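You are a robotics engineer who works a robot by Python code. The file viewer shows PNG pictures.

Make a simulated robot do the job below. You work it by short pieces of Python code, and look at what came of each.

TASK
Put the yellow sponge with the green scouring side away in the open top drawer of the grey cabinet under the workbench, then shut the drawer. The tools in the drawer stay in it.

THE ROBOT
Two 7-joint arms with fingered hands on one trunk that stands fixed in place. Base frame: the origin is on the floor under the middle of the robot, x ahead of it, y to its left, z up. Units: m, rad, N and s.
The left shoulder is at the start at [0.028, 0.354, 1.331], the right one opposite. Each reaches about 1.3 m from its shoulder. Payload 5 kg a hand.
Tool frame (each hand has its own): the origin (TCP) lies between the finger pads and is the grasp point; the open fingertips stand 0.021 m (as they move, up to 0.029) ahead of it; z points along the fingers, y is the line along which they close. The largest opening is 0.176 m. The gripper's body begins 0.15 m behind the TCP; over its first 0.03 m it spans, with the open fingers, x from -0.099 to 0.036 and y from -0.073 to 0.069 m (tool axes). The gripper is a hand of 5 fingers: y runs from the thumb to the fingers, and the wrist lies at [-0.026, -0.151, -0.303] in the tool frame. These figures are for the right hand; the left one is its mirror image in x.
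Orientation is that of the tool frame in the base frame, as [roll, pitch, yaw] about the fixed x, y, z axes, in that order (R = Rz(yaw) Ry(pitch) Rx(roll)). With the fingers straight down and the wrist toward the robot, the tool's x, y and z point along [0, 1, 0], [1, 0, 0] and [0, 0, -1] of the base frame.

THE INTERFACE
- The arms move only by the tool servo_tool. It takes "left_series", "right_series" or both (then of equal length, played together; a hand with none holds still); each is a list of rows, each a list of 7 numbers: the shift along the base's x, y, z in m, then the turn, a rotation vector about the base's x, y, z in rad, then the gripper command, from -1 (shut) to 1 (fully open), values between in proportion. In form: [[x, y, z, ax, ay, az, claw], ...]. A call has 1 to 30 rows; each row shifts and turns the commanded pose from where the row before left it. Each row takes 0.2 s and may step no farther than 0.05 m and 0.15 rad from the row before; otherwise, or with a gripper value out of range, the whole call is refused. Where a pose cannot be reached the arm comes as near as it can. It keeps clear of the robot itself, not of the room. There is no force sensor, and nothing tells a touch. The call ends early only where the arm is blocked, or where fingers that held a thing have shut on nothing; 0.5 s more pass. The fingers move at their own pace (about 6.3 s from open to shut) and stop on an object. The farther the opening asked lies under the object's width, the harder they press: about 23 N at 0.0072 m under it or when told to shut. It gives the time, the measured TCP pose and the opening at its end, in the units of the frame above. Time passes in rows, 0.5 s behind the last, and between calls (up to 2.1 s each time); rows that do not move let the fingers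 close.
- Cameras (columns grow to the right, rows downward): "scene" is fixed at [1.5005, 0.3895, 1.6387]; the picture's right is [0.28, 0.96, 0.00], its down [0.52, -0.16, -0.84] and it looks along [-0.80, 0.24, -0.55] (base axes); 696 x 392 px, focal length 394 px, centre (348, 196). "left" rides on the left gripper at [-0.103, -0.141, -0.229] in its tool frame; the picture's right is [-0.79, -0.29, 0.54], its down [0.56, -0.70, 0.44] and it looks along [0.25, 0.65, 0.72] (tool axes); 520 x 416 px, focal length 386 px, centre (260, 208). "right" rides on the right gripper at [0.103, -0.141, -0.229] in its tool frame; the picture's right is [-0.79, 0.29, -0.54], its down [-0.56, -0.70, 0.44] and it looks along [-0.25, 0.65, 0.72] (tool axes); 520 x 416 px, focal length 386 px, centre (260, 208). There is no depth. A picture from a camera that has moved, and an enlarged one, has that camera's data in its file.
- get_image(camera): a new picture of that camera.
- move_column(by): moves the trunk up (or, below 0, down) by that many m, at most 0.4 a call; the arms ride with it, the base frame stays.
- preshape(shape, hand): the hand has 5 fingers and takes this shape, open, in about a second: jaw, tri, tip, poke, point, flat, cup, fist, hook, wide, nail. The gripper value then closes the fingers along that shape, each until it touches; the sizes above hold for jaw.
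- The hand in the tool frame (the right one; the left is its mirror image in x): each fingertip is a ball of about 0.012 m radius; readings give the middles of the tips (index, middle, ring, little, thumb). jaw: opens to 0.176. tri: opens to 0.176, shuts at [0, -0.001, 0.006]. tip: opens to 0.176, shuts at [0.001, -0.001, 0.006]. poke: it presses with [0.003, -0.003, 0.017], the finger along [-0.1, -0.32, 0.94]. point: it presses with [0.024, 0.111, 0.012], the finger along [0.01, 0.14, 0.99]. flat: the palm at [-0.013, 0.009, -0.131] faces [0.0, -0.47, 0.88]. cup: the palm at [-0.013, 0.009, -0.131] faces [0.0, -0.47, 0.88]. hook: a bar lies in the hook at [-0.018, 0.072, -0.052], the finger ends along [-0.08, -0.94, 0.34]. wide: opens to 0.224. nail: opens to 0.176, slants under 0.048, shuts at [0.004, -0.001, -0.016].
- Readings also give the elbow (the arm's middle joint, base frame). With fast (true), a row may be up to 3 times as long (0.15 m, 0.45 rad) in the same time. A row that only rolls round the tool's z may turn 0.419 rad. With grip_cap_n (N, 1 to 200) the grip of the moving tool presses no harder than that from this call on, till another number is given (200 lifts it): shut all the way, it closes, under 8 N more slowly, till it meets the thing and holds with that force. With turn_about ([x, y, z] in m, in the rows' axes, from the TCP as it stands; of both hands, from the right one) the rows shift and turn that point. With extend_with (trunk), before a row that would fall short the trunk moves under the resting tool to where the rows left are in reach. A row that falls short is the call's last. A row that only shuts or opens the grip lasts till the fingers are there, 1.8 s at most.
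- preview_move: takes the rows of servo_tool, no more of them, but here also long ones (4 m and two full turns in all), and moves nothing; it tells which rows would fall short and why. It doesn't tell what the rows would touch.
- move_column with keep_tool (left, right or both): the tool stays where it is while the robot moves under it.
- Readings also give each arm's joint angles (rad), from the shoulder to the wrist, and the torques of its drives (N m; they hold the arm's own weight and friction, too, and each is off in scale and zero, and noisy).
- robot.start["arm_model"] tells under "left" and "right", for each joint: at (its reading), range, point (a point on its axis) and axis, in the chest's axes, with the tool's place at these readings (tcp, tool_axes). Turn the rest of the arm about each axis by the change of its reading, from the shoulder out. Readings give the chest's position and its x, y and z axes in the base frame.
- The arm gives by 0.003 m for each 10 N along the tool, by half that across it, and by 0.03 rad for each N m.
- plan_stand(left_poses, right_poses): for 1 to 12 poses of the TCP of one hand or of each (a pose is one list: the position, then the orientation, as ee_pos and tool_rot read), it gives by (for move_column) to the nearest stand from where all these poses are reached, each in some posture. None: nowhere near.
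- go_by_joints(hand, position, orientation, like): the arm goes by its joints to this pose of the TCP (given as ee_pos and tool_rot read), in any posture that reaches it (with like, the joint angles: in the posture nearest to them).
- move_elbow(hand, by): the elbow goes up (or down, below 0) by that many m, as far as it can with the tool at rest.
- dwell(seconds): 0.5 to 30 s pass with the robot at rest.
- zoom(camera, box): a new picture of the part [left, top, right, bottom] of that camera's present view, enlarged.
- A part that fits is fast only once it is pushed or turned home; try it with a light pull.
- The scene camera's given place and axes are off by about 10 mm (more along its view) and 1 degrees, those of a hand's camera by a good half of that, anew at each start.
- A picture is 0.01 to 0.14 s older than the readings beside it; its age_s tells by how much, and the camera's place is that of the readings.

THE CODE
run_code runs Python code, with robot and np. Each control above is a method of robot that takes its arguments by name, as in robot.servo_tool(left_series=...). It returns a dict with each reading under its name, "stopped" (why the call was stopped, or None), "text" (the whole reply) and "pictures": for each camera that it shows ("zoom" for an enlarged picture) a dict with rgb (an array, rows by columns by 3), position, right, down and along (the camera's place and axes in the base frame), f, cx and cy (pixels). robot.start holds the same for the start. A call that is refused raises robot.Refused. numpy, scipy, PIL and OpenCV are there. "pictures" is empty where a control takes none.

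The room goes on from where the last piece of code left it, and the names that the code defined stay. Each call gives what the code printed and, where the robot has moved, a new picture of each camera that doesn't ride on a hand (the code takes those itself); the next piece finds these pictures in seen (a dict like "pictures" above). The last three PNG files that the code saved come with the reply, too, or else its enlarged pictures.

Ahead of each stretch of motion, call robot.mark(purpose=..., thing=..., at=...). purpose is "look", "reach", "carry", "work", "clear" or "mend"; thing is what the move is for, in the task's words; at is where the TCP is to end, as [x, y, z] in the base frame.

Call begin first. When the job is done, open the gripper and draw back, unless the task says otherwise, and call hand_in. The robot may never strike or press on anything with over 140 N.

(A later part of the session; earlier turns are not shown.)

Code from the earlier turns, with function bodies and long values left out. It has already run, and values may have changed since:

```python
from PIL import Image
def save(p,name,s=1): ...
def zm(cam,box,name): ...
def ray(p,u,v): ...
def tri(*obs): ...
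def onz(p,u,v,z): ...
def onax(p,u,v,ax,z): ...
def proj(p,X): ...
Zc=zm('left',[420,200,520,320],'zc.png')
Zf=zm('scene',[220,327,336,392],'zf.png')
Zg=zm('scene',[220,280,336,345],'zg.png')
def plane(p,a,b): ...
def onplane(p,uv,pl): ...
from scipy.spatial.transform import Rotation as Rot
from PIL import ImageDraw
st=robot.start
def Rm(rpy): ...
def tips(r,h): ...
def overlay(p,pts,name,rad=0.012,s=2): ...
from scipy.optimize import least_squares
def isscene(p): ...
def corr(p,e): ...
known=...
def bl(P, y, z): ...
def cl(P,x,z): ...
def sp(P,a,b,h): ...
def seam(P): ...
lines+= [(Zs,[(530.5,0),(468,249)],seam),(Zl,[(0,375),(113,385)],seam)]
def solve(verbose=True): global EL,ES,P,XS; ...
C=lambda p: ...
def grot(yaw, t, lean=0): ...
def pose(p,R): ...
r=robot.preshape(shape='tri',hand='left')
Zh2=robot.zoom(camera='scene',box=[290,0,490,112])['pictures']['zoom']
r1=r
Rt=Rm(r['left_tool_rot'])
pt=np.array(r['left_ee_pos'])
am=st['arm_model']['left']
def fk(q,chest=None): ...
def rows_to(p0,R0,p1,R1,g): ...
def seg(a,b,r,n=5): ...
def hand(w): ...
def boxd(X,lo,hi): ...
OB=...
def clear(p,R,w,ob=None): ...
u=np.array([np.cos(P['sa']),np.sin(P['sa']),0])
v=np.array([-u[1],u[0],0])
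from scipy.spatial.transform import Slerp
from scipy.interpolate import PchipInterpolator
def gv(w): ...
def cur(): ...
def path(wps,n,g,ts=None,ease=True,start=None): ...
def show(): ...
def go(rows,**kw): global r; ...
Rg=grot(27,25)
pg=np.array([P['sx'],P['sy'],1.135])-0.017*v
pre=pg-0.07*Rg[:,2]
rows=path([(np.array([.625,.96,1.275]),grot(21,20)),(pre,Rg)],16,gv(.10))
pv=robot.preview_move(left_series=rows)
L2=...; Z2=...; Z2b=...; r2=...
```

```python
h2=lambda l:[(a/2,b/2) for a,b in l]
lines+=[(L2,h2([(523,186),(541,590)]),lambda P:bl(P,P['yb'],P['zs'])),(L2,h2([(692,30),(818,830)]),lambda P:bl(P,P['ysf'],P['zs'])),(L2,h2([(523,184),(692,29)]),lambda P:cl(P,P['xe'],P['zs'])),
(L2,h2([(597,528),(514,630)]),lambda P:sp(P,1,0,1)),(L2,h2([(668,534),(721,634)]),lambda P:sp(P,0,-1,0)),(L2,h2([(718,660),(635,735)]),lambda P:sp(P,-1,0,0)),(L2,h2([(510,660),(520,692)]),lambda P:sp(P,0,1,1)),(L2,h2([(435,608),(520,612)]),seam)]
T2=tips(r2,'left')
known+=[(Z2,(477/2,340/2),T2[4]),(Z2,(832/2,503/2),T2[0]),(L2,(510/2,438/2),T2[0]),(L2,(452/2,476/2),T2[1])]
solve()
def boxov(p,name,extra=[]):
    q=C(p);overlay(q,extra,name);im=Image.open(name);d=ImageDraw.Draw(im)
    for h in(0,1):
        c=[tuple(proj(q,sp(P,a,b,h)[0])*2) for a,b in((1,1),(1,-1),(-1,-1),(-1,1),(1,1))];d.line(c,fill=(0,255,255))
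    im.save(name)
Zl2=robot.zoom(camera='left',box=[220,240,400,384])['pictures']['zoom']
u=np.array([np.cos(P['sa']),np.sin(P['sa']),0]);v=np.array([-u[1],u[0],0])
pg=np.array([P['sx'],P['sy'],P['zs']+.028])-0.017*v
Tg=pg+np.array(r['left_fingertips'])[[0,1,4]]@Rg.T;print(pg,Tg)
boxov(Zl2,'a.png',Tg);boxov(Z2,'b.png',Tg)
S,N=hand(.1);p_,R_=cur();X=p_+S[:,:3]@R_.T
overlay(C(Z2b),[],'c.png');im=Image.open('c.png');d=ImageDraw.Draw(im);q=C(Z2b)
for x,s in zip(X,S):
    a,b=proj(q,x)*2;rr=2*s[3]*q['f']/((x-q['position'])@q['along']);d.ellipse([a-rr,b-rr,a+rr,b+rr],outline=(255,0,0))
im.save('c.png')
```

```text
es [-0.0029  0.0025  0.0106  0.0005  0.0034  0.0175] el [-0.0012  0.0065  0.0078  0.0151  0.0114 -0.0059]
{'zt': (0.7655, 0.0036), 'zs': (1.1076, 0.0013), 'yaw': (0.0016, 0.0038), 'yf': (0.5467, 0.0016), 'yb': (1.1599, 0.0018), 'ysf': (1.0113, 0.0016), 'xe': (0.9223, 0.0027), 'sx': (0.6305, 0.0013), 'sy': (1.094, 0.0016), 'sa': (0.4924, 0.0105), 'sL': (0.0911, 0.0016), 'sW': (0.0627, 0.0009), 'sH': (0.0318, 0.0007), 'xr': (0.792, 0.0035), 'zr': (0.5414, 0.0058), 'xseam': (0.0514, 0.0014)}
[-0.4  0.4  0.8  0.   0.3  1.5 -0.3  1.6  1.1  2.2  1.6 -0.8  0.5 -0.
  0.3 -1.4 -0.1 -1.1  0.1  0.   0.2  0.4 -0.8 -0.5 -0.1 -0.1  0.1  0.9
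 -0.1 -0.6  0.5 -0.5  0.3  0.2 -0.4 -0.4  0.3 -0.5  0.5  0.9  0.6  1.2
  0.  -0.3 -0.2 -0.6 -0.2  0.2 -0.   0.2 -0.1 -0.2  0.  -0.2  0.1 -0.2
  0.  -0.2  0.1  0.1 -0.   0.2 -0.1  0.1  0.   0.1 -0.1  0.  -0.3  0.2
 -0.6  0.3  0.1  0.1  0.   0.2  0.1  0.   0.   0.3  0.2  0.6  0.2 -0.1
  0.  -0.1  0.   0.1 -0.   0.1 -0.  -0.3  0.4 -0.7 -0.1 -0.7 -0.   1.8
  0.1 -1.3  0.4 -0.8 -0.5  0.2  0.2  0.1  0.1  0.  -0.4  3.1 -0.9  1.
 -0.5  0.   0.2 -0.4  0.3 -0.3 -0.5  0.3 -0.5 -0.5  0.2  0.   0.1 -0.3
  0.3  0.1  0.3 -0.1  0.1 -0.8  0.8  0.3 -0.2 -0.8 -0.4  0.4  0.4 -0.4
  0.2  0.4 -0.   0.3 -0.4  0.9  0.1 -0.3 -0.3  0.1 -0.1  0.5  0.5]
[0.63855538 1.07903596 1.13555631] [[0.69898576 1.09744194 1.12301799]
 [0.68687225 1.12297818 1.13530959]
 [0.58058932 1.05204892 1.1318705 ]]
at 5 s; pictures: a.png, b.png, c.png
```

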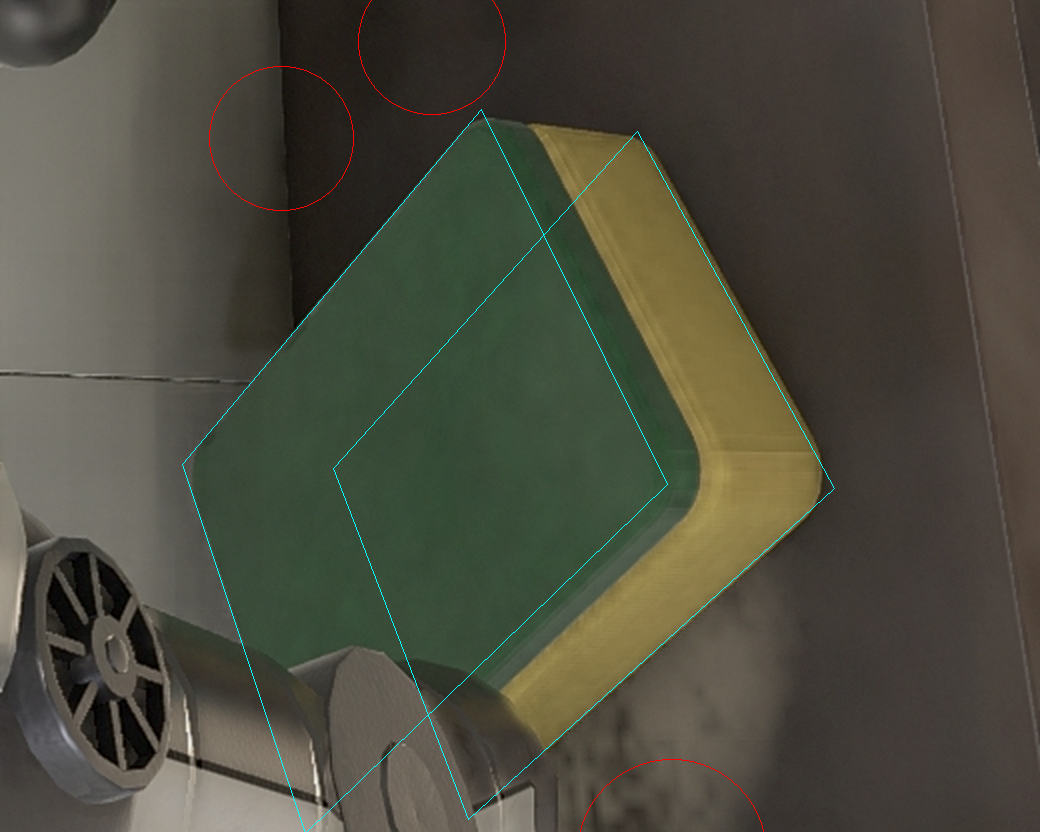

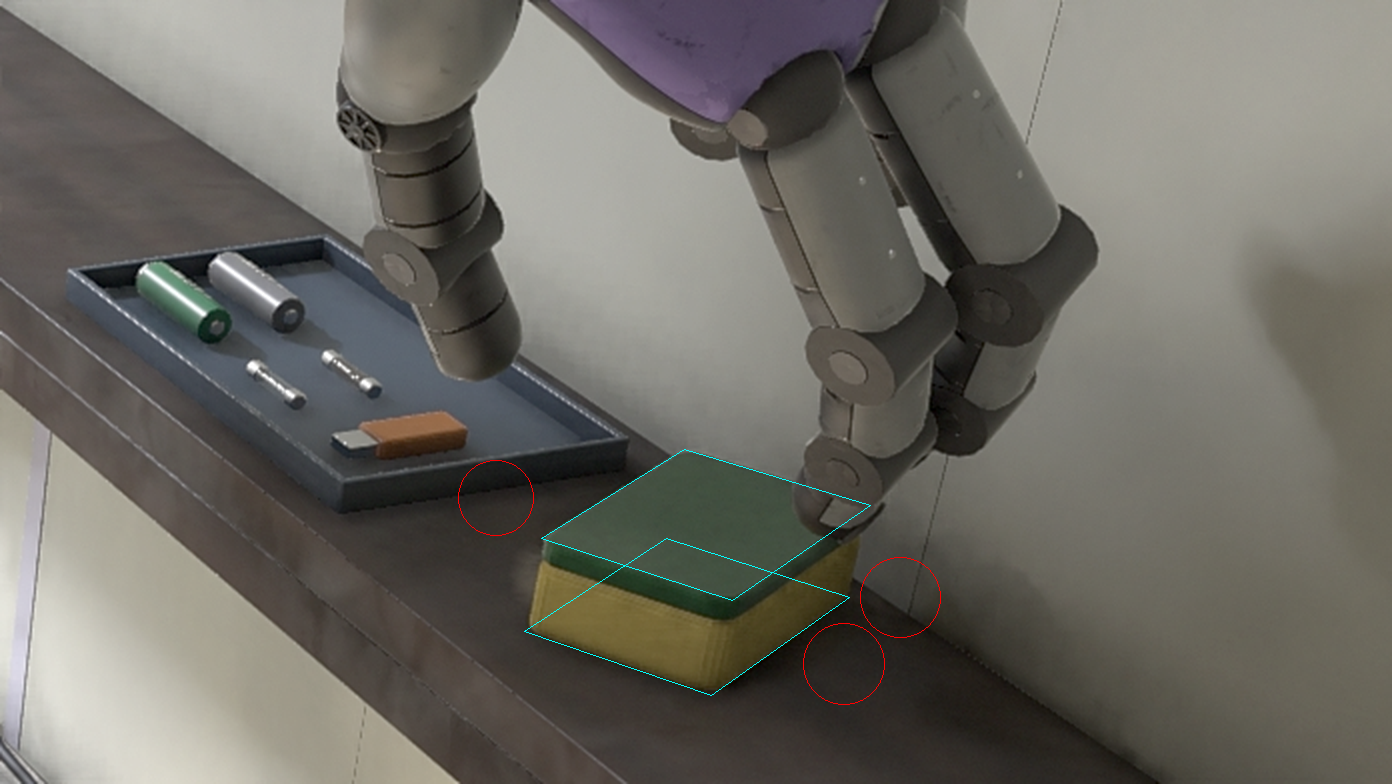

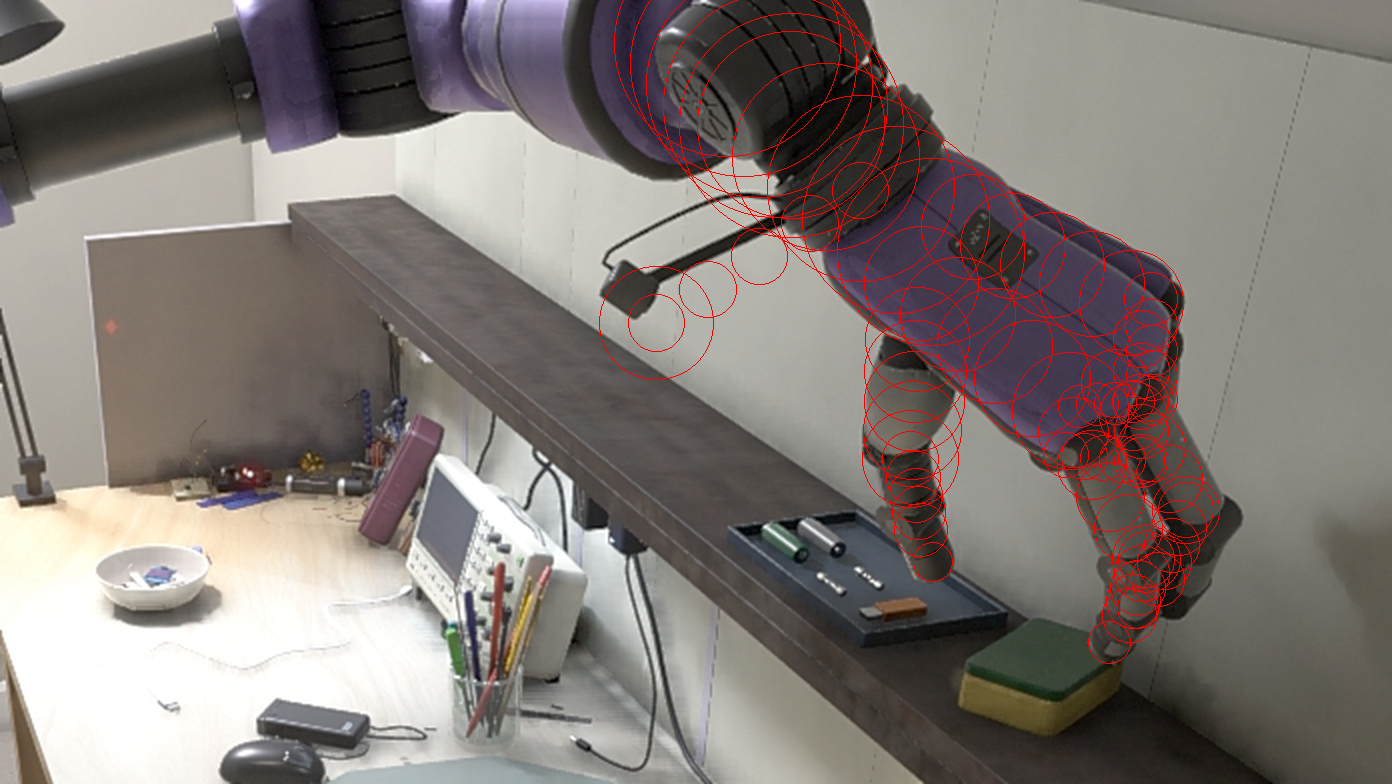

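```python
pg[2]=1.135
robot.mark(purpose='reach',thing='yellow sponge with the green scouring side',at=pg.tolist())
Rg=grot(27.5,25)
rows=path([(pg,Rg)],7,np.linspace(gv(.098),gv(.082),7))+[[0,0,0,0,0,0,gv(.045)]]
go(rows,grip_cap_n=10);r3=r
L3=robot.get_image(camera='left')['pictures']['left']
Z3=robot.zoom(camera='scene',box=[420,85,570,170])['pictures']['zoom']
boxov(L3,'a.png',tips(r,'left'));boxov(Z3,'b.png',tips(r,'left'))
```

```text
stopped None
clock 8.5
left_ee_pos [0.64, 1.0789, 1.1368]
left_tool_rot [3.137, -0.435, 2.056]
left_width 0.0477
left_fingertips [[-0.0153, 0.0363, 0.0063], [0.0156, 0.0337, 0.0061], [0.0431, -0.0124, -0.1075], [0.0631, -0.0114, -0.1174], [0.0002, -0.0344, 0.0043]]
left_joint angles [-0.155, 1.696, 0.246, 1.471, 1.049, -1.182, 0.379]
left_joint torques [39.04, 63.39, 35.76, 0.66, -5.31, 3.68, 0.14]
left_elbow [0.0768, 0.851, 1.3929]
chest position [0.0279, -0.0001, 1.3301]
at 9 s; pictures: scene, a.png, b.png
```

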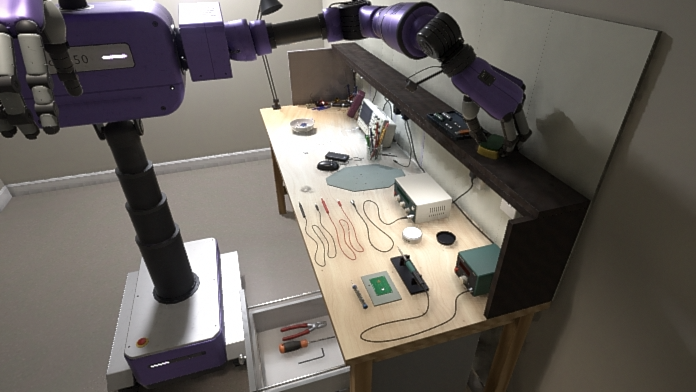

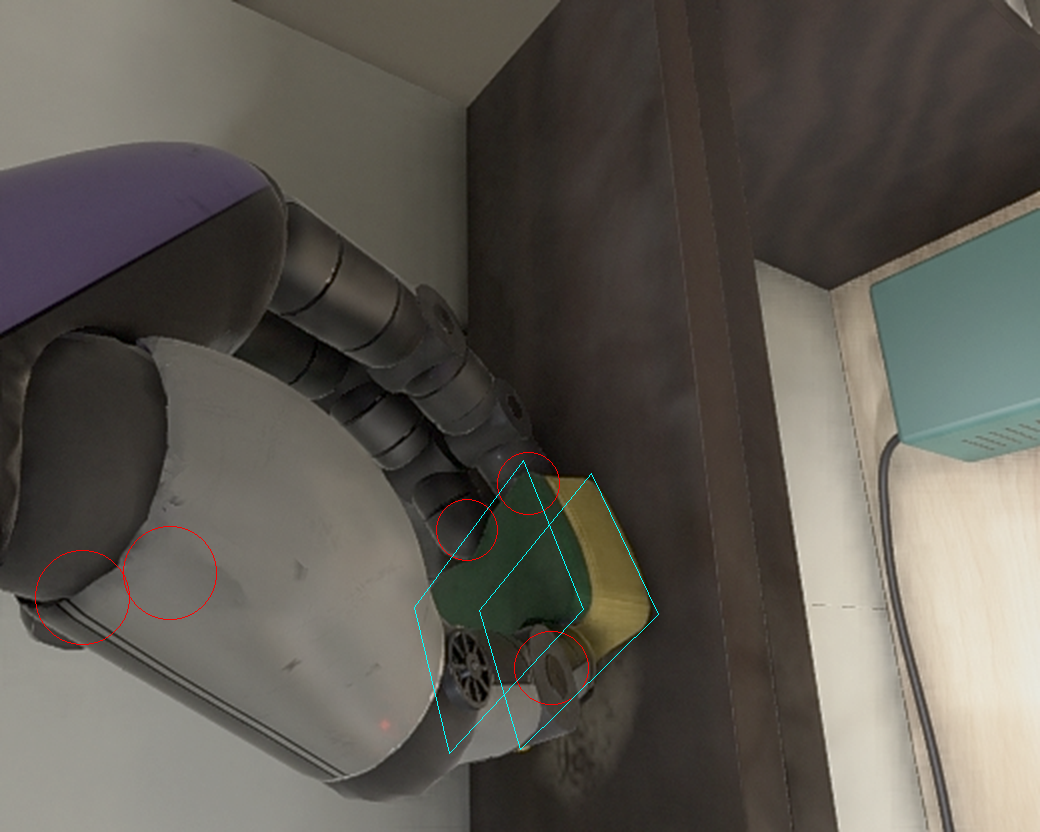

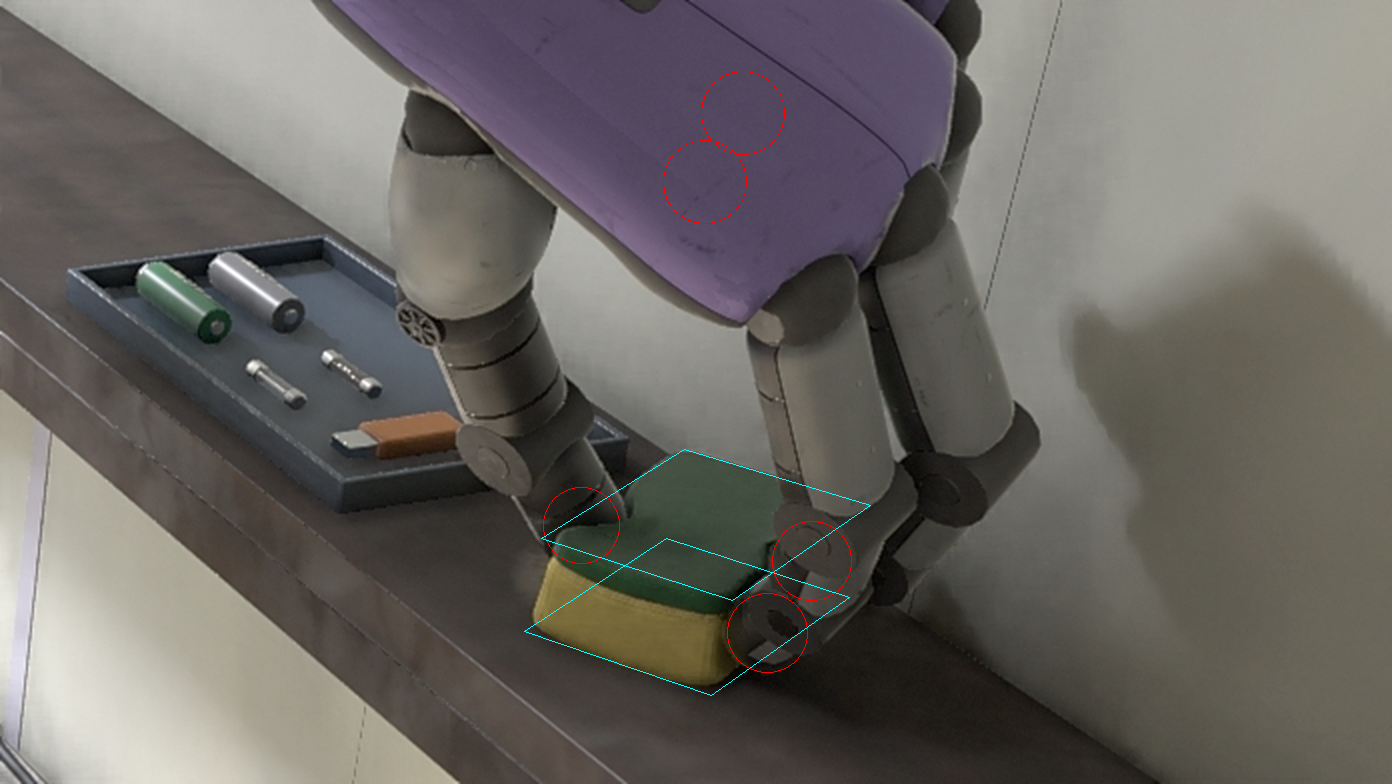

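```python
p_,R_=cur();pl_=p_+[0,-.02,.055]
robot.mark(purpose='carry',thing='yellow sponge with the green scouring side',at=pl_.tolist())
go(path([(pl_,R_)],5,gv(.043)));r4=r
L4=robot.get_image(camera='left')['pictures']['left']
Z4=robot.zoom(camera='scene',box=[420,85,570,170])['pictures']['zoom']
overlay(C(L4),tips(r,'left'),'a.png');overlay(C(Z4),tips(r,'left'),'b.png')
```

```text
stopped None
clock 10.2
left_ee_pos [0.6399, 1.0587, 1.1917]
left_tool_rot [3.139, -0.435, 2.055]
left_width 0.0425
left_fingertips [[-0.016, 0.0328, 0.0067], [0.0154, 0.0326, 0.0074], [0.0437, -0.0115, -0.105], [0.0646, -0.0127, -0.1157], [-0.0002, -0.0386, 0.0062]]
left_joint angles [-0.11, 1.744, 0.264, 1.489, 1.096, -1.25, 0.368]
left_joint torques [39.39, 63.89, 36.87, 0.11, -5.5, 3.74, 0.21]
left_elbow [0.0773, 0.8435, 1.4182]
chest position [0.028, 0.0, 1.3301]
at 10 s; pictures: scene, a.png, b.png
```

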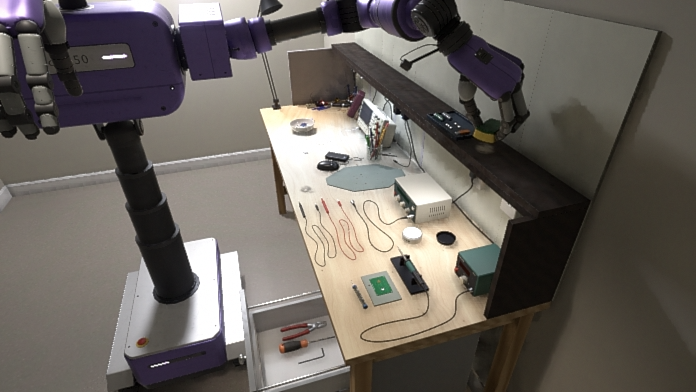

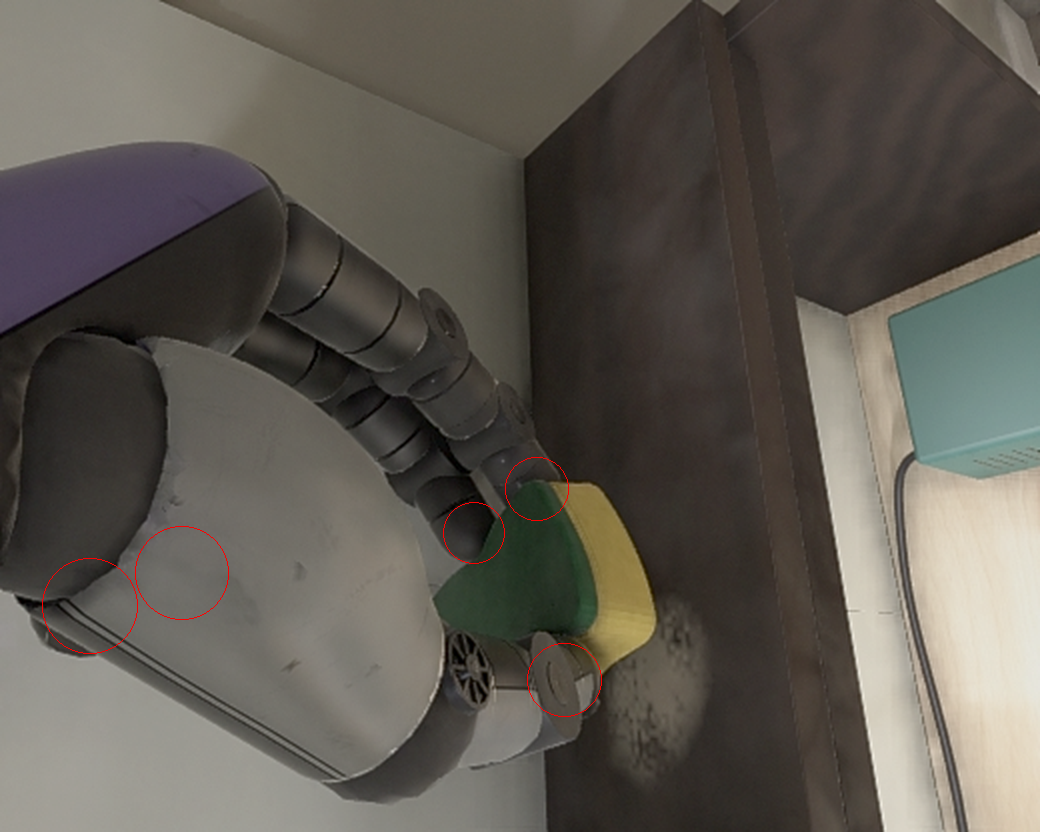

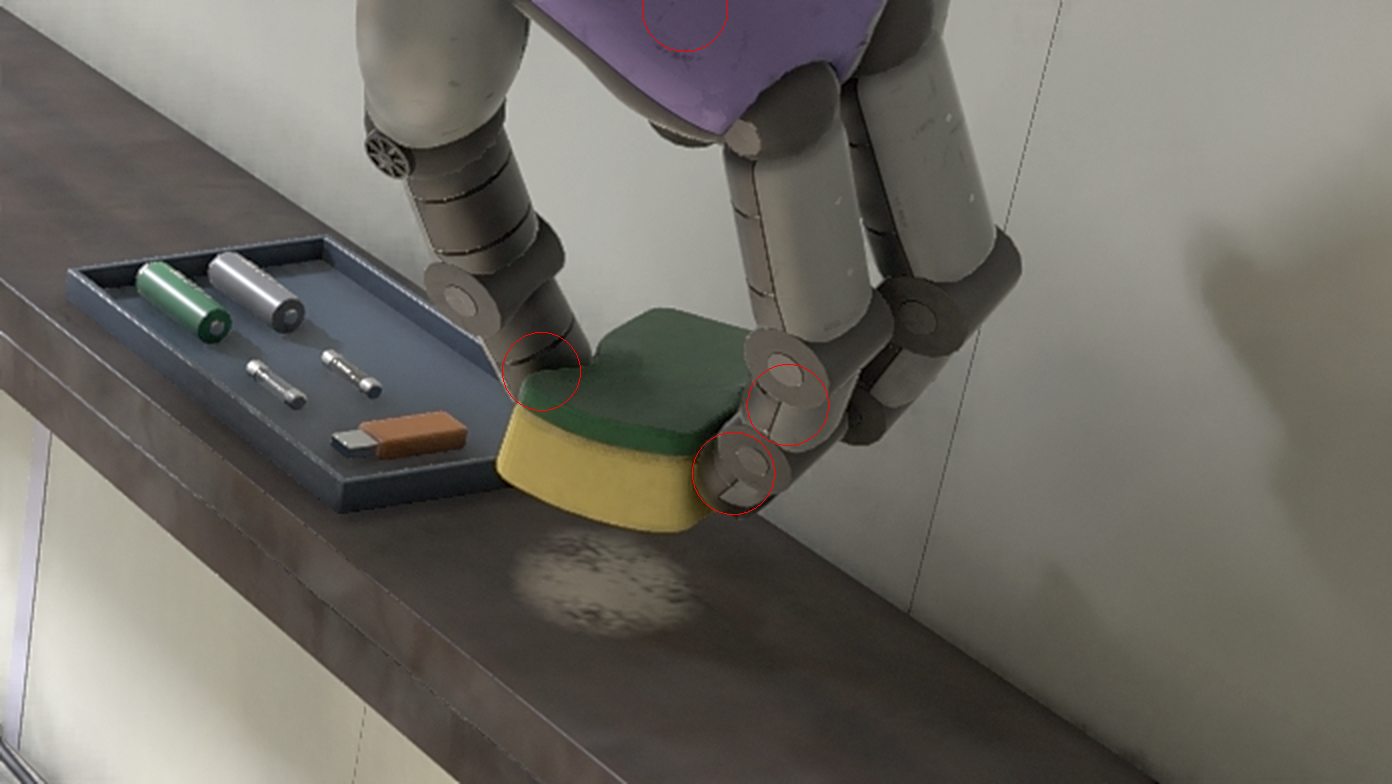

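```python
def hand(w):
    h=w/2+.012;S=[];N=[]
    def add(n,l): S.extend(l);N.extend([n]*len(l))
    for n,x,xm,b in(('index',-.016,-.018,0),('middle',.0155,.023,.014)):
        pip=[xm,.05+.55*h+b,-.06];dip=[x,h+.012+b*.7,-.014]
        add(n+'tip',[[x,h,.007,.012]]);add(n,seg(dip,pip,.016)+seg(pip,[xm,.045,-.142],.018))
    add('ring',seg([.058,.04,-.06],[.058,.04,-.143],.015)+seg([.058,.04,-.06],[.048,0,-.06],.013))
    add('little',seg([.088,.03,-.077],[.086,.03,-.146],.014)+seg([.088,.03,-.077],[.072,-.005,-.075],.012))
    add('thumbtip',[[0,-h,.004,.012]]);add('thumb',seg([0,-h-.012,-.02],[-.005,-.045-.5*h,-.08],.017)+seg([-.005,-.04-.5*h,-.09],[-.008,-.05,-.17],.026))
    add('palm',seg([-.012,.035,-.15],[0,-.07,-.2],.03)+seg([.075,.025,-.15],[.05,-.05,-.2],.028))
    add('flange',seg([.025,-.06,-.2],[.025,-.139,-.263],.05))
    add('wrist',seg([.025,-.139,-.263],[.025,-.172,-.306],.055))
    add('cam',[[-.103,-.141,-.229,.015],[-.109,-.157,-.247,.02]]+seg([-.109,-.157,-.247],[.025,-.12,-.25],.012))
    return np.array(S),N
zg,zf,zc=C(Zg),C(Zf),C(Zc)
print('rails',[onz(zg,*uv,P['zr']) for uv in [(168,170),(600,69)]],[onz(zf,*uv,P['zr']) for uv in [(232,381),(696,250)]])
pl2=plane(zc,(382,200),(520,122));nw=[onplane(zf,uv,pl2) for uv in [(310,385),(696,277)]];print('near wall top',nw)
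z=np.mean(nw,0)[2];w=onz(zg,196,203,z);f=onax(zg,222,318,0,w[0]);print('far',w,f,[onz(zc,*uv,f[2]) for uv in [(420,243),(520,190)]])
print('hex',[onz(zf,*uv,f[2]+.002) for uv in [(472,221),(622,178),(612,129)]])
OB['wall']=([-1,1.16,.7],[.93,1.3,1.7]);OB['bench']=([-.92,.546,.72],[.922,1.2,.766])
hexpts=np.array([[.655,y] for y in np.linspace(.456,.55,12)])
def spclear(x,y,a):
    a=np.radians(a);uu=np.array([np.cos(a),np.sin(a)]);vv=np.array([-uu[1],uu[0]]);c=np.array([x,y])+.017*vv
    d=np.abs((hexpts-c)@np.array([uu,vv]).T)-[.032,.046];dh=(np.linalg.norm(np.maximum(d,0),axis=1)+np.minimum(d.max(1),0)).min()
    return dh,.784-(c[0]+.032*abs(uu[0])+.046*abs(vv[0]))
for t,ln in((25,0),(20,0),(20,-5),(20,5),(17,0)):
    c=sorted(((clear([x,y,.434],grot(a,t,ln),.072)[0][0],round(x,3),round(y,3),a) for x in np.arange(.66,.74,.005) for y in np.arange(.40,.52,.005) for a in range(-50,31,10) if spclear(x,y,a)[0]>0.002 and spclear(x,y,a)[1]>.01),reverse=True)
    for b in c[:2]: print(t,ln,np.array(b),clear([b[1],b[2],.434],grot(b[3],t,ln),.072)[:4])
```

```text
rails [array([0.4733, 0.3196, 0.5414]), array([0.4743, 0.5814, 0.5414])] [array([0.7915, 0.321 , 0.5414]), array([0.7928, 0.5529, 0.5414])]
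near wall top [array([0.789 , 0.3559, 0.5162]), array([0.7893, 0.5531, 0.5131])]
far [0.479  0.3315 0.5147] [0.479  0.3323 0.4088] [array([0.7857, 0.4978, 0.4088]), array([0.7846, 0.4189, 0.4088])]
hex [array([0.6524, 0.4552, 0.4108]), array([0.6516, 0.544 , 0.4108]), array([0.6179, 0.5465, 0.4108])]
25 0 [ 5.2e-03  6.9e-01  4.4e-01 -4.0e+01] [(0.0052, 'frontin', 'index'), (0.0096, 'near', 'middle'), (0.0106, 'front', 'palm'), (0.0221, 'bench', 'wrist')]
25 0 [ 4.60e-03  6.95e-01  4.50e-01 -4.00e+01] [(0.0046, 'near', 'middle'), (0.0121, 'bench', 'wrist'), (0.0148, 'frontin', 'index'), (0.0206, 'front', 'palm')]
20 0 [ 5.2e-03  6.8e-01  4.3e-01 -3.0e+01] [(0.0052, 'frontin', 'index'), (0.0072, 'near', 'middle'), (0.0083, 'front', 'palm'), (0.0453, 'bench', 'wrist')]
20 0 [ 4.90e-03  6.90e-01  4.35e-01 -4.00e+01] [(0.0049, 'frontin', 'index'), (0.006, 'near', 'middle'), (0.0076, 'bench', 'wrist'), (0.0146, 'front', 'palm')]
20 -5 [ 8.30e-03  6.85e-01  4.35e-01 -3.00e+01] [(0.0083, 'near', 'middle'), (0.0122, 'frontin', 'index'), (0.0192, 'front', 'palm'), (0.0227, 'bench', 'wrist')]
20 -5 [ 7.20e-03  6.85e-01  4.30e-01 -3.00e+01] [(0.0072, 'frontin', 'index'), (0.0083, 'near', 'middle'), (0.0142, 'front', 'palm'), (0.0277, 'bench', 'wrist')]
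20 5 [ 2.00e-03  6.85e-01  4.35e-01 -4.00e+01] [(0.002, 'frontin', 'index'), (0.0055, 'near', 'middle'), (0.0072, 'front', 'palm'), (0.0288, 'bench', 'wrist')]
20 5 [ 1.5e-03  6.8e-01  4.3e-01 -3.0e+01] [(0.0015, 'near', 'middle'), (0.0019, 'frontin', 'index'), (0.0029, 'front', 'palm'), (0.063, 'bench', 'wrist')]
17 0 [ 5.5e-03  6.8e-01  4.3e-01 -3.0e+01] [(0.0055, 'near', 'middle'), (0.0084, 'frontin', 'index'), (0.0146, 'front', 'palm'), (0.0318, 'bench', 'wrist')]
17 0 [ 3.40e-03  6.80e-01  4.25e-01 -3.00e+01] [(0.0034, 'frontin', 'index'), (0.0055, 'near', 'middle'), (0.0096, 'front', 'palm'), (0.0368, 'bench', 'wrist')]
at 10 s; pictures: none, as the robot has not moved
```

```python
np.set_printoptions(suppress=True,precision=4,linewidth=160)
OB['driver']=([.568,.40,.40],[.603,.505,.44])
for t,ln in((25,0),(22,-3),(20,-5)):
  for lim in(-1,-.01,0):
    c=sorted(((clear([x,y,.437],grot(a,t,ln),.07)[0][0],round(x,3),round(y,3),a) for x in np.arange(.64,.71,.005) for y in np.arange(.42,.50,.005) for a in range(-40,1,5) if spclear(x,y,a)[0]>lim),reverse=True)
    for b in c[:1]: print(t,ln,lim,np.array(b),clear([b[1],b[2],.437],grot(b[3],t,ln),.07)[:5])
def ik(q,p,R,ch):
    q=np.array(q,float)
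    for it in range(30):
        p0,R0,_=fk(q,ch);e=np.r_[p-p0,Rot.from_matrix(R@R0.T).as_rotvec()]
        if np.linalg.norm(e)<1e-4:break
        J=np.zeros((6,7))
        for i in range(7):
            d=q.copy();d[i]+=1e-4;p1,R1,_=fk(d,ch);J[:,i]=np.r_[p1-p0,Rot.from_matrix(R1@R0.T).as_rotvec()]/1e-4
        q+=J.T@np.linalg.solve(J@J.T+1e-4*np.eye(6),e)
    return q
def sim(q,p,R,rows,ch,every=4):
    off=np.array(r['left_ee_pos'])-fk(r['left_joint angles'])[0]
    for i,w in enumerate(rows):
        p=p+w[:3];R=Rot.from_rotvec(w[3:6]).as_matrix()@R;q=ik(q,p-off,R,ch)
        if i%every==0 or i==len(rows)-1: print(p.round(3),q.round(2),'elbow',fk(q,ch)[2][3].round(2))
    return q,p,R
Rp=grot(-22,22,-3);pa=np.array([.67,.455,1.02])
rows=path([(np.array([.65,.86,1.21]),grot(12,24,-1)),(pa,Rp)],22,gv(.043))
q,p_,R_=sim(r['left_joint angles'],*cur(),rows,r)
for dz in(.2,.3):
    print(dz);ch={'chest position':np.array(r['chest position'])-[0,0,dz],'chest axes':r['chest axes']}
    sim(q,p_-[0,0,dz],R_,path([([.67,.455,.437],Rp)],12,0,start=(p_-[0,0,dz],R_)),ch)
print(robot.preview_move(left_series=rows)['text'])
```

```text
25 0 -1 [  0.0121   0.685    0.45   -40.    ] [(0.0121, 'bench', 'wrist'), (0.0151, 'near', 'middle'), (0.0156, 'frontin', 'index'), (0.0178, 'driver', 'thumb'), (0.0206, 'front', 'palm')]
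25 0 -0.01 [  0.0121   0.685    0.45   -40.    ] [(0.0121, 'bench', 'wrist'), (0.0151, 'near', 'middle'), (0.0156, 'frontin', 'index'), (0.0178, 'driver', 'thumb'), (0.0206, 'front', 'palm')]
25 0 0 [  0.0101   0.69     0.445  -40.    ] [(0.0101, 'near', 'middle'), (0.0106, 'frontin', 'index'), (0.0156, 'front', 'palm'), (0.0171, 'bench', 'wrist'), (0.0224, 'driver', 'thumb')]
22 -3 -1 [  0.0117   0.685    0.44   -35.    ] [(0.0117, 'near', 'middle'), (0.012, 'frontin', 'index'), (0.0149, 'driver', 'thumb'), (0.0153, 'bench', 'wrist'), (0.0188, 'front', 'palm')]
22 -3 -0.01 [  0.0117   0.685    0.44   -35.    ] [(0.0117, 'near', 'middle'), (0.012, 'frontin', 'index'), (0.0149, 'driver', 'thumb'), (0.0153, 'bench', 'wrist'), (0.0188, 'front', 'palm')]
22 -3 0 [  0.0117   0.685    0.44   -35.    ] [(0.0117, 'near', 'middle'), (0.012, 'frontin', 'index'), (0.0149, 'driver', 'thumb'), (0.0153, 'bench', 'wrist'), (0.0188, 'front', 'palm')]
20 -5 -1 [  0.0088   0.685    0.445  -30.    ] [(0.0088, 'near', 'middle'), (0.0122, 'driver', 'thumb'), (0.0125, 'bench', 'wrist'), (0.0224, 'frontin', 'index'), (0.0292, 'front', 'palm')]
20 -5 -0.01 [  0.0088   0.685    0.445  -30.    ] [(0.0088, 'near', 'middle'), (0.0122, 'driver', 'thumb'), (0.0125, 'bench', 'wrist'), (0.0224, 'frontin', 'index'), (0.0292, 'front', 'palm')]
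20 -5 0 [  0.0088   0.685    0.44   -30.    ] [(0.0088, 'near', 'middle'), (0.0122, 'driver', 'thumb'), (0.0175, 'bench', 'wrist'), (0.0175, 'frontin', 'index'), (0.0242, 'front', 'palm')]
[0.64  1.052 1.193] [-0.13  1.76  0.27  1.49  1.12 -1.25  0.37] elbow [0.08 0.84 1.43]
[0.646 0.946 1.208] [-0.01  1.7   0.27  1.72  1.09 -1.36  0.37] elbow [0.07 0.85 1.4 ]
[0.653 0.81  1.207] [-0.01  1.71  0.3   1.95  1.14 -1.35  0.43] elbow [0.07 0.85 1.41]
[0.659 0.679 1.171] [-0.13  1.81  0.33  2.14  1.16 -1.21  0.56] elbow [0.08 0.84 1.45]
[0.665 0.552 1.099] [-0.38  1.96  0.4   2.28  1.04 -1.01  0.78] elbow [0.14 0.81 1.5 ]
[0.67  0.46  1.025] [-0.64  2.09  0.49  2.33  0.8  -0.91  1.01] elbow [0.22 0.78 1.51]
[0.67  0.455 1.02 ] [-0.66  2.1   0.5   2.33  0.79 -0.91  1.02] elbow [0.22 0.78 1.51]
0.2
[0.67  0.455 0.812] [-0.68  2.1   0.5   2.33  0.77 -0.91  1.04] elbow [0.23 0.78 1.31]
[0.67  0.455 0.674] [-1.03  2.13  0.54  2.27  0.4  -0.91  1.27] elbow [0.29 0.77 1.24]
[0.67  0.455 0.495] [-1.46  2.24  0.62  2.05  0.06 -0.91  1.52] elbow [0.36 0.73 1.13]
[0.67  0.455 0.437] [-1.58  2.28  0.65  1.95 -0.02 -0.91  1.6 ] elbow [0.37 0.72 1.09]
0.3
[0.67  0.455 0.714] [-0.68  2.1   0.5   2.33  0.77 -0.91  1.03] elbow [0.23 0.78 1.21]
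[0.67  0.455 0.612] [-0.93  2.12  0.52  2.29  0.5  -0.91  1.21] elbow [0.27 0.77 1.16]
[0.67  0.455 0.48 ] [-1.26  2.18  0.58  2.17  0.2  -0.91  1.41] elbow [0.33 0.75 1.08]
[0.67  0.455 0.437] [-1.37  2.21  0.6   2.11  0.13 -0.91  1.47] elbow [0.34 0.74 1.05]
every row is in reach
left fingertips at the last pose, as now bent (base frame): [[0.695, 0.431, 1.009], [0.706, 0.458, 1.021], [0.654, 0.463, 1.133], [0.657, 0.478, 1.15], [0.635, 0.472, 1.013]]
at 10 s; pictures: scene
```

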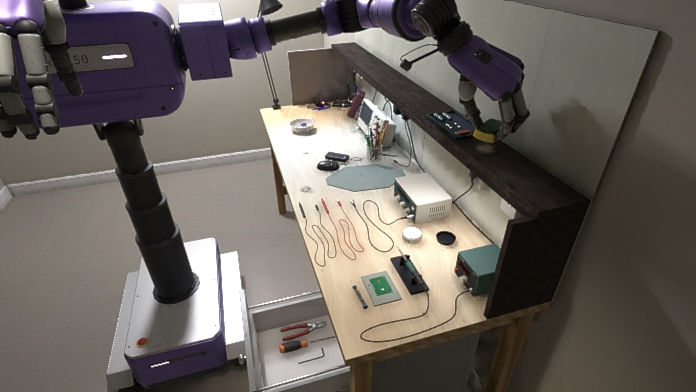

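```python
p_,R_=cur()
def totool(X): return ((np.array(X)-p_)@R_).round(3)
print('iPIP',totool(tri((C(Z4),393,185.5),(C(L4),221.5,161))[0]),'iDIP',totool(tri((C(Z4),376,229),(C(L4),258,205))[0]),'thumbIP',totool(tri((C(Z4),229,150),(C(L4),278,340))[0]),'thumbMP',totool(tri((C(Z4),192,78),(C(L4),235,335))[0]))
for xt in(0.002,0.008,.014):
    n=R_[:,0];print(xt,totool(onplane(C(Z4),(459,158.5),(n,n@p_+xt))),totool(onplane(C(Z4),(430,210),(n,n@p_+xt))))
# forearm radius
q=C(Z2b);W=np.array(r2['left_ee_pos'])+Rm(r2['left_tool_rot'])@[.025,-.172,-.306];E=np.array(r2['left_elbow'])
overlay(q,[W+(E-W)*s for s in(0,.15,.3,.45,.6,.75,1)],'a.png',rad=.065)
print(fk(r2['left_joint angles'],r2)[2],W,E)
Z4b=robot.zoom(camera='scene',box=[300,0,520,124])['pictures']['zoom']
J=fk(r['left_joint angles'])[2]+(p_-fk(r['left_joint angles'])[0]);print(totool(J))
overlay(C(Z4b),[J[5]+(J[4]-J[5])*s for s in(0,.25,.5,.75,1)],'b.png',rad=.065)
```

```text
iPIP [-0.033  0.06  -0.062] iDIP [-0.03   0.048 -0.02 ] thumbIP [-0.014 -0.055 -0.031] thumbMP [-0.021 -0.069 -0.088]
0.002 [ 0.002  0.079 -0.056] [ 0.002  0.062 -0.01 ]
0.008 [ 0.008  0.076 -0.05 ] [ 0.008  0.059 -0.003]
0.014 [ 0.014  0.073 -0.043] [0.014 0.056 0.003]
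[[0.0286 0.2681 1.33  ]
 [0.0286 0.3539 1.33  ]
 [0.0341 0.5006 1.3594]
 [0.0836 0.8409 1.4318]
 [0.2279 0.8825 1.4552]
 [0.539  0.8943 1.4901]
 [0.5608 0.9256 1.4506]] [0.5408 0.8832 1.4848] [0.0845 0.8421 1.4323]
[[-0.33  -0.893 -0.297]
 [-0.261 -0.854 -0.265]
 [-0.134 -0.782 -0.234]
 [ 0.149 -0.583 -0.172]
 [ 0.132 -0.436 -0.207]
 [ 0.027 -0.156 -0.3  ]
 [ 0.027 -0.122 -0.257]]
at 10 s; pictures: a.png, b.png
```

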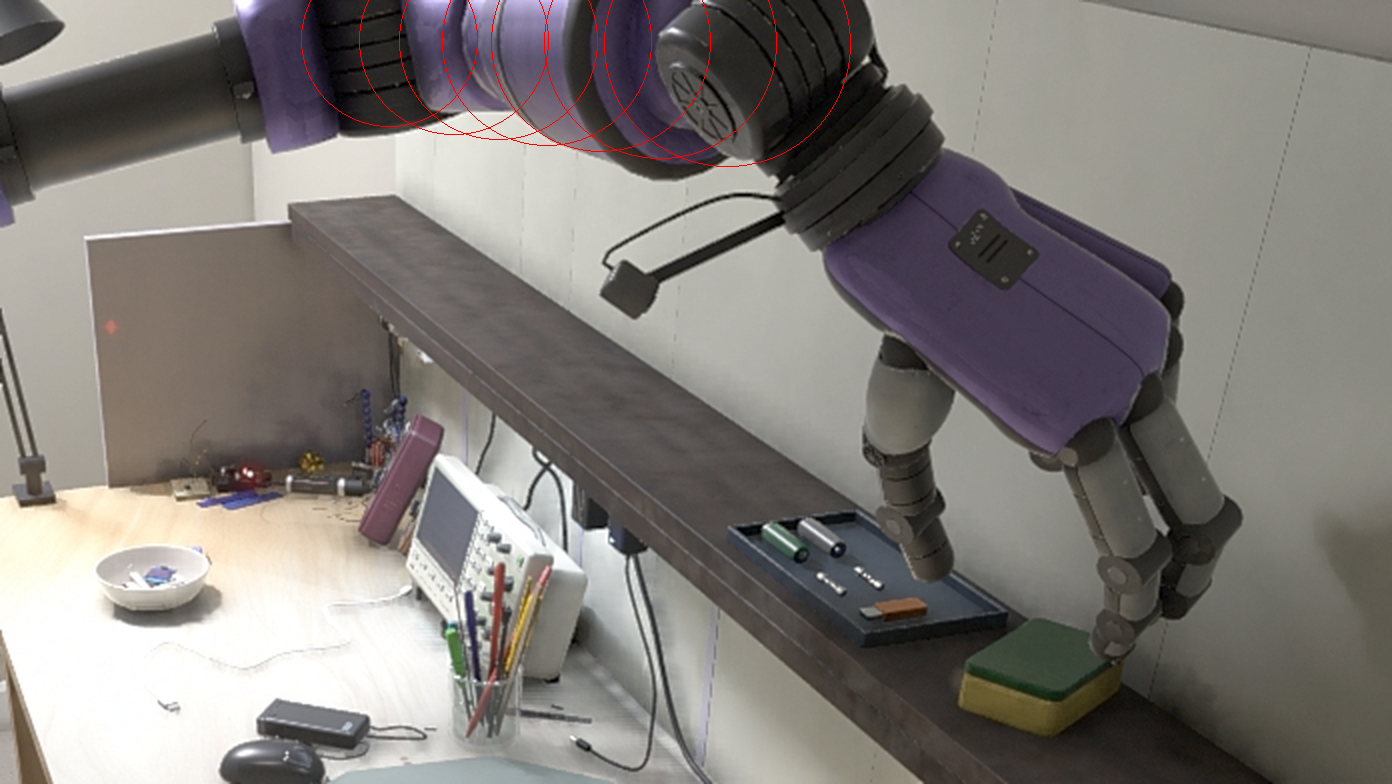

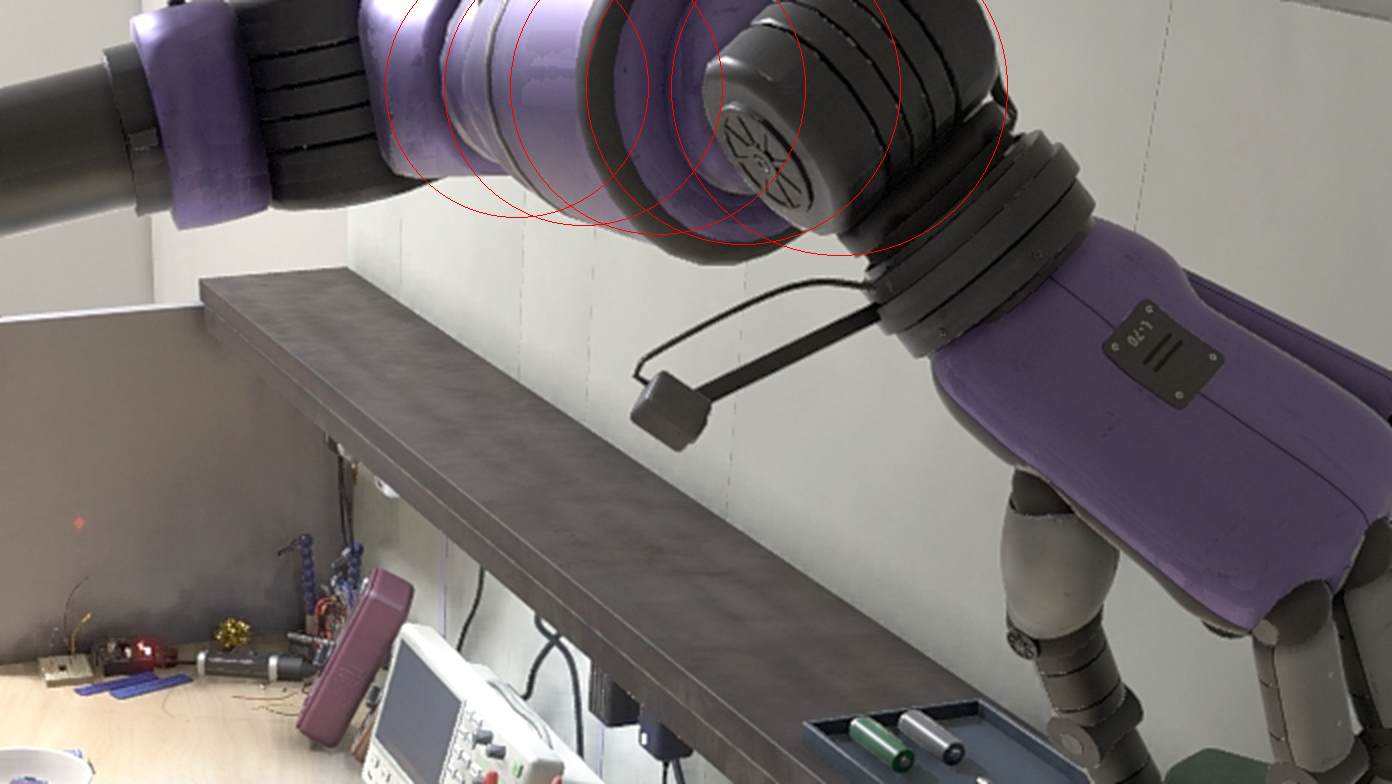

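```python
s0=(np.array(r1['left_ee_pos']),Rm(r1['left_tool_rot']))
sim(r1['left_joint angles'],*s0,path([(np.array([.625,.96,1.275]),grot(21,20)),(pre,grot(27,25))],16,0,start=s0),r,8);print('actual',r2['left_joint angles'])
lo,hi=np.array(am['range']).T
OFF=np.array(r['left_ee_pos'])-fk(r['left_joint angles'])[0];print(OFF)
def chest(dz): return {'chest position':np.array([.028,0,1.33-dz]),'chest axes':r['chest axes']}
def ikel(p,R,ch,ey,q0):
    def f(q):
        p0,R0,J=fk(q,ch);return np.r_[p-OFF-p0,Rot.from_matrix(R@R0.T).as_rotvec()*.3,.1*(J[3,1]-ey)]
    s=least_squares(f,np.clip(q0,lo+.01,hi-.01),bounds=(lo,hi));return s.x,s.cost
Rp=grot(-15,23)
rng=np.random.default_rng(0)
for dz,z in((0.15,.437),(0,.437),(0,.85)):
  for ey in(.42,.55):
    sols=[]
    for k in range(14):
        q,c=ikel(np.array([.68,.47,z]),Rp,chest(dz),ey,rng.uniform(lo,hi))
        if c<1e-8 and not any(np.abs(q-s).max()<.05 for s in sols): sols.append(q);print(dz,z,ey,q.round(2),fk(q,chest(dz))[2][3].round(2))
p_,R_=cur()
print(robot.preview_move(left_series=rows_to(p_,R_,[.68,.47,.9],Rp,gv(.043))+[[0,0,-.1,0,0,0,gv(.043)]]*4+[[0,0,-.063,0,0,0,gv(.043)]])['text'])
```

```text
[0.547 0.756 1.321] [ 0.27  1.46  0.56  1.87  1.5  -1.75  0.25] elbow [0.07 0.85 1.3 ]
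[0.616 0.93  1.286] [ 0.09  1.68  0.38  1.66  1.24 -1.49  0.27] elbow [0.06 0.85 1.4 ]
[0.648 1.057 1.198] [-0.18  1.79  0.31  1.46  1.14 -1.23  0.35] elbow [0.09 0.84 1.44]
actual [-0.152, 1.773, 0.284, 1.475, 1.131, -1.229, 0.361]
[ 0.0167 -0.0005 -0.0101]
0.15 0.437 0.42 [-0.03  0.13  0.02  1.83 -0.05 -1.04 -0.35] [0.03 0.42 0.68]
0.15 0.437 0.55 [ 0.    0.42 -0.24  1.83 -0.01 -1.05  0.01] [0.05 0.55 0.72]
0 0.437 0.42 [-0.02  0.13 -0.03  1.49 -0.1  -0.72 -0.26] [0.04 0.42 0.83]
0 0.437 0.55 [ 0.05  0.43 -0.4   1.49 -0.13 -0.76  0.22] [0.07 0.55 0.87]
0 0.85 0.42 [ 0.19  0.13  0.07  2.2   0.   -1.63 -0.45] [0.14 0.42 0.85]
0 0.85 0.55 [ 0.2   0.41 -0.1   2.2   0.15 -1.61 -0.14] [0.14 0.55 0.88]
left hand would fall short: row 3, 4, 5, 6 (row 3: joint 1, 2 at its end (1 is at the shoulder); short by 0.05 m and 0.0 rad; another posture of the arm reaches the last pose; with extend_with the robot looks for a place from which the rows are in reach)
left fingertips at the last pose, as now bent (base frame): [[0.708, 0.45, 0.425], [0.715, 0.478, 0.437], [0.668, 0.473, 0.551], [0.67, 0.487, 0.568], [0.643, 0.483, 0.432]]
at 10 s; pictures: scene
```

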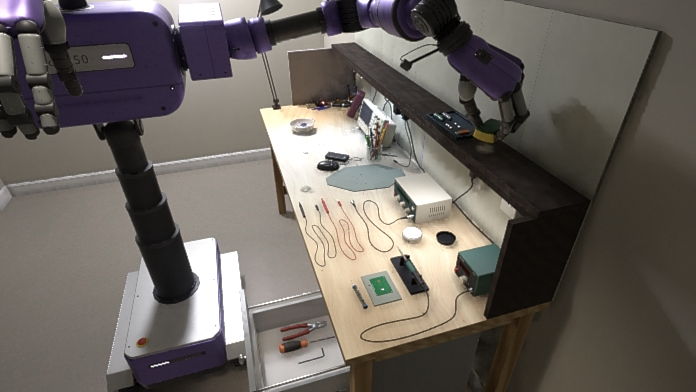

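```python
def hand(w):
    h=w/2+.012;S=[];N=[]
    def add(n,l): S.extend(l);N.extend([n]*len(l))
    for n,x,xm,b in(('index',-.016,-.019,-.007),('middle',.0155,.022,.009)):
        pip=[xm,.05+.55*h+b,-.056];dip=[x,h+.02+b*.7,-.012]
        add(n+'tip',[[x,h,.007,.012]]);add(n,seg(dip,pip,.0155)+seg(pip,[xm,.045,-.142],.016))
    add('ring',seg([.058,.04,-.06],[.058,.04,-.143],.015)+seg([.058,.04,-.06],[.048,0,-.06],.013))
    add('little',seg([.088,.03,-.077],[.086,.03,-.146],.014)+seg([.088,.03,-.077],[.072,-.005,-.075],.012))
    add('thumbtip',[[0,-h,.004,.012]]);add('thumb',seg([0,-h-.018,-.03],[-.005,-.048-.5*h,-.085],.016)+seg([-.005,-.04-.5*h,-.10],[-.008,-.05,-.17],.026))
    add('palm',seg([-.012,.035,-.15],[0,-.07,-.2],.03)+seg([.075,.025,-.15],[.05,-.05,-.2],.028))
    add('flange',seg([.025,-.06,-.2],[.027,-.122,-.257],.05))
    add('wrist',seg([.027,-.122,-.257],[.027,-.156,-.302],.06))
    add('cam',[[-.103,-.141,-.229,.008],[-.109,-.157,-.247,.02]]+seg([-.109,-.157,-.247],[.025,-.12,-.25],.012))
    return np.array(S),N
_H={}
def clear2(p,R,w,el=(.04,.41,.83),ob=None):
    if w not in _H:_H[w]=hand(w)
    S,N=_H[w];X=np.array(p)+S[:,:3]@R.T;W=np.array(p)+R@[.027,-.156,-.302]
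    F=np.array([W+(np.array(el)-W)*s for s in(.18,.3,.45,.6,.8,1)]);X=np.r_[X,F];rad=np.r_[S[:,3],[.075]*5,.085];N=N+['forearm']*5+['elbow'];out=[]
    for k,(l,h) in (ob or OB).items():
        d=boxd(X,l,h)-rad;i=d.argmin();out.append((round(float(d[i]),4),k,N[i]))
    return sorted(out)
OB['front']=([.43,.30,.37],[.835,.319,.603])
for t,ln in((25,0),(22,0),(20,0),(20,4),(18,0)):
  Rs={a:grot(a,t,ln) for a in range(-40,31,5)}
  c=sorted(((clear2([x,y,.439],Rs[a],.07)[0][0],round(x,3),round(y,3),a,spclear(x,y,a)[0]) for x in np.arange(.66,.71,.005) for y in np.arange(.42,.54,.005) for a in Rs),reverse=True)
  for b in (c[0],[k for k in c if k[4]>0][0]): print(t,ln,np.array(b),clear2([b[1],b[2],.439],Rs[b[3]],.07)[:5])
```

```text
25 0 [  0.0167   0.67     0.52   -15.      -0.0186] [(0.0167, 'driver', 'thumb'), (0.017, 'near', 'middle'), (0.0194, 'bench', 'forearm'), (0.0274, 'front', 'cam'), (0.0282, 'cab', 'little')]
25 0 [  0.0149   0.69     0.445  -40.       0.0019] [(0.0149, 'bench', 'forearm'), (0.0151, 'frontin', 'index'), (0.0154, 'near', 'middle'), (0.0166, 'front', 'palm'), (0.0231, 'driver', 'thumb')]
22 0 [  0.0159   0.68     0.445  -35.      -0.0052] [(0.0159, 'driver', 'thumb'), (0.0181, 'bench', 'forearm'), (0.0188, 'near', 'middle'), (0.0202, 'frontin', 'index'), (0.0208, 'front', 'palm')]
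22 0 [  0.0138   0.685    0.44   -35.       0.0018] [(0.0138, 'near', 'middle'), (0.0156, 'frontin', 'index'), (0.0158, 'front', 'palm'), (0.0189, 'driver', 'thumb'), (0.0222, 'bench', 'forearm')]
20 0 [  0.0154   0.68     0.44   -35.      -0.0023] [(0.0154, 'bench', 'forearm'), (0.0165, 'driver', 'thumb'), (0.0176, 'frontin', 'index'), (0.0176, 'near', 'middle'), (0.0197, 'front', 'palm')]
20 0 [  0.0138   0.68     0.435  -30.       0.0002] [(0.0138, 'near', 'middle'), (0.0143, 'front', 'palm'), (0.0151, 'frontin', 'index'), (0.0153, 'driver', 'thumb'), (0.0319, 'bench', 'forearm')]
20 4 [  0.0183   0.675    0.45   -35.      -0.0122] [(0.0183, 'driver', 'thumb'), (0.0184, 'near', 'middle'), (0.0196, 'bench', 'forearm'), (0.024, 'frontin', 'index'), (0.0245, 'front', 'palm')]
20 4 [  0.0129   0.685    0.44   -40.       0.0013] [(0.0129, 'near', 'middle'), (0.013, 'frontin', 'index'), (0.0146, 'front', 'palm'), (0.0166, 'bench', 'forearm'), (0.025, 'driver', 'thumb')]
18 0 [ 0.0157  0.675   0.5    30.     -0.0269] [(0.0157, 'near', 'index'), (0.0182, 'driver', 'thumb'), (0.0191, 'cab', 'little'), (0.0195, 'front', 'cam'), (0.0653, 'bench', 'elbow')]
18 0 [  0.0127   0.68     0.435  -30.       0.0002] [(0.0127, 'near', 'middle'), (0.0159, 'driver', 'thumb'), (0.0172, 'frontin', 'index'), (0.0185, 'front', 'palm'), (0.0246, 'bench', 'forearm')]
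at 10 s; pictures: none, as the robot has not moved
```

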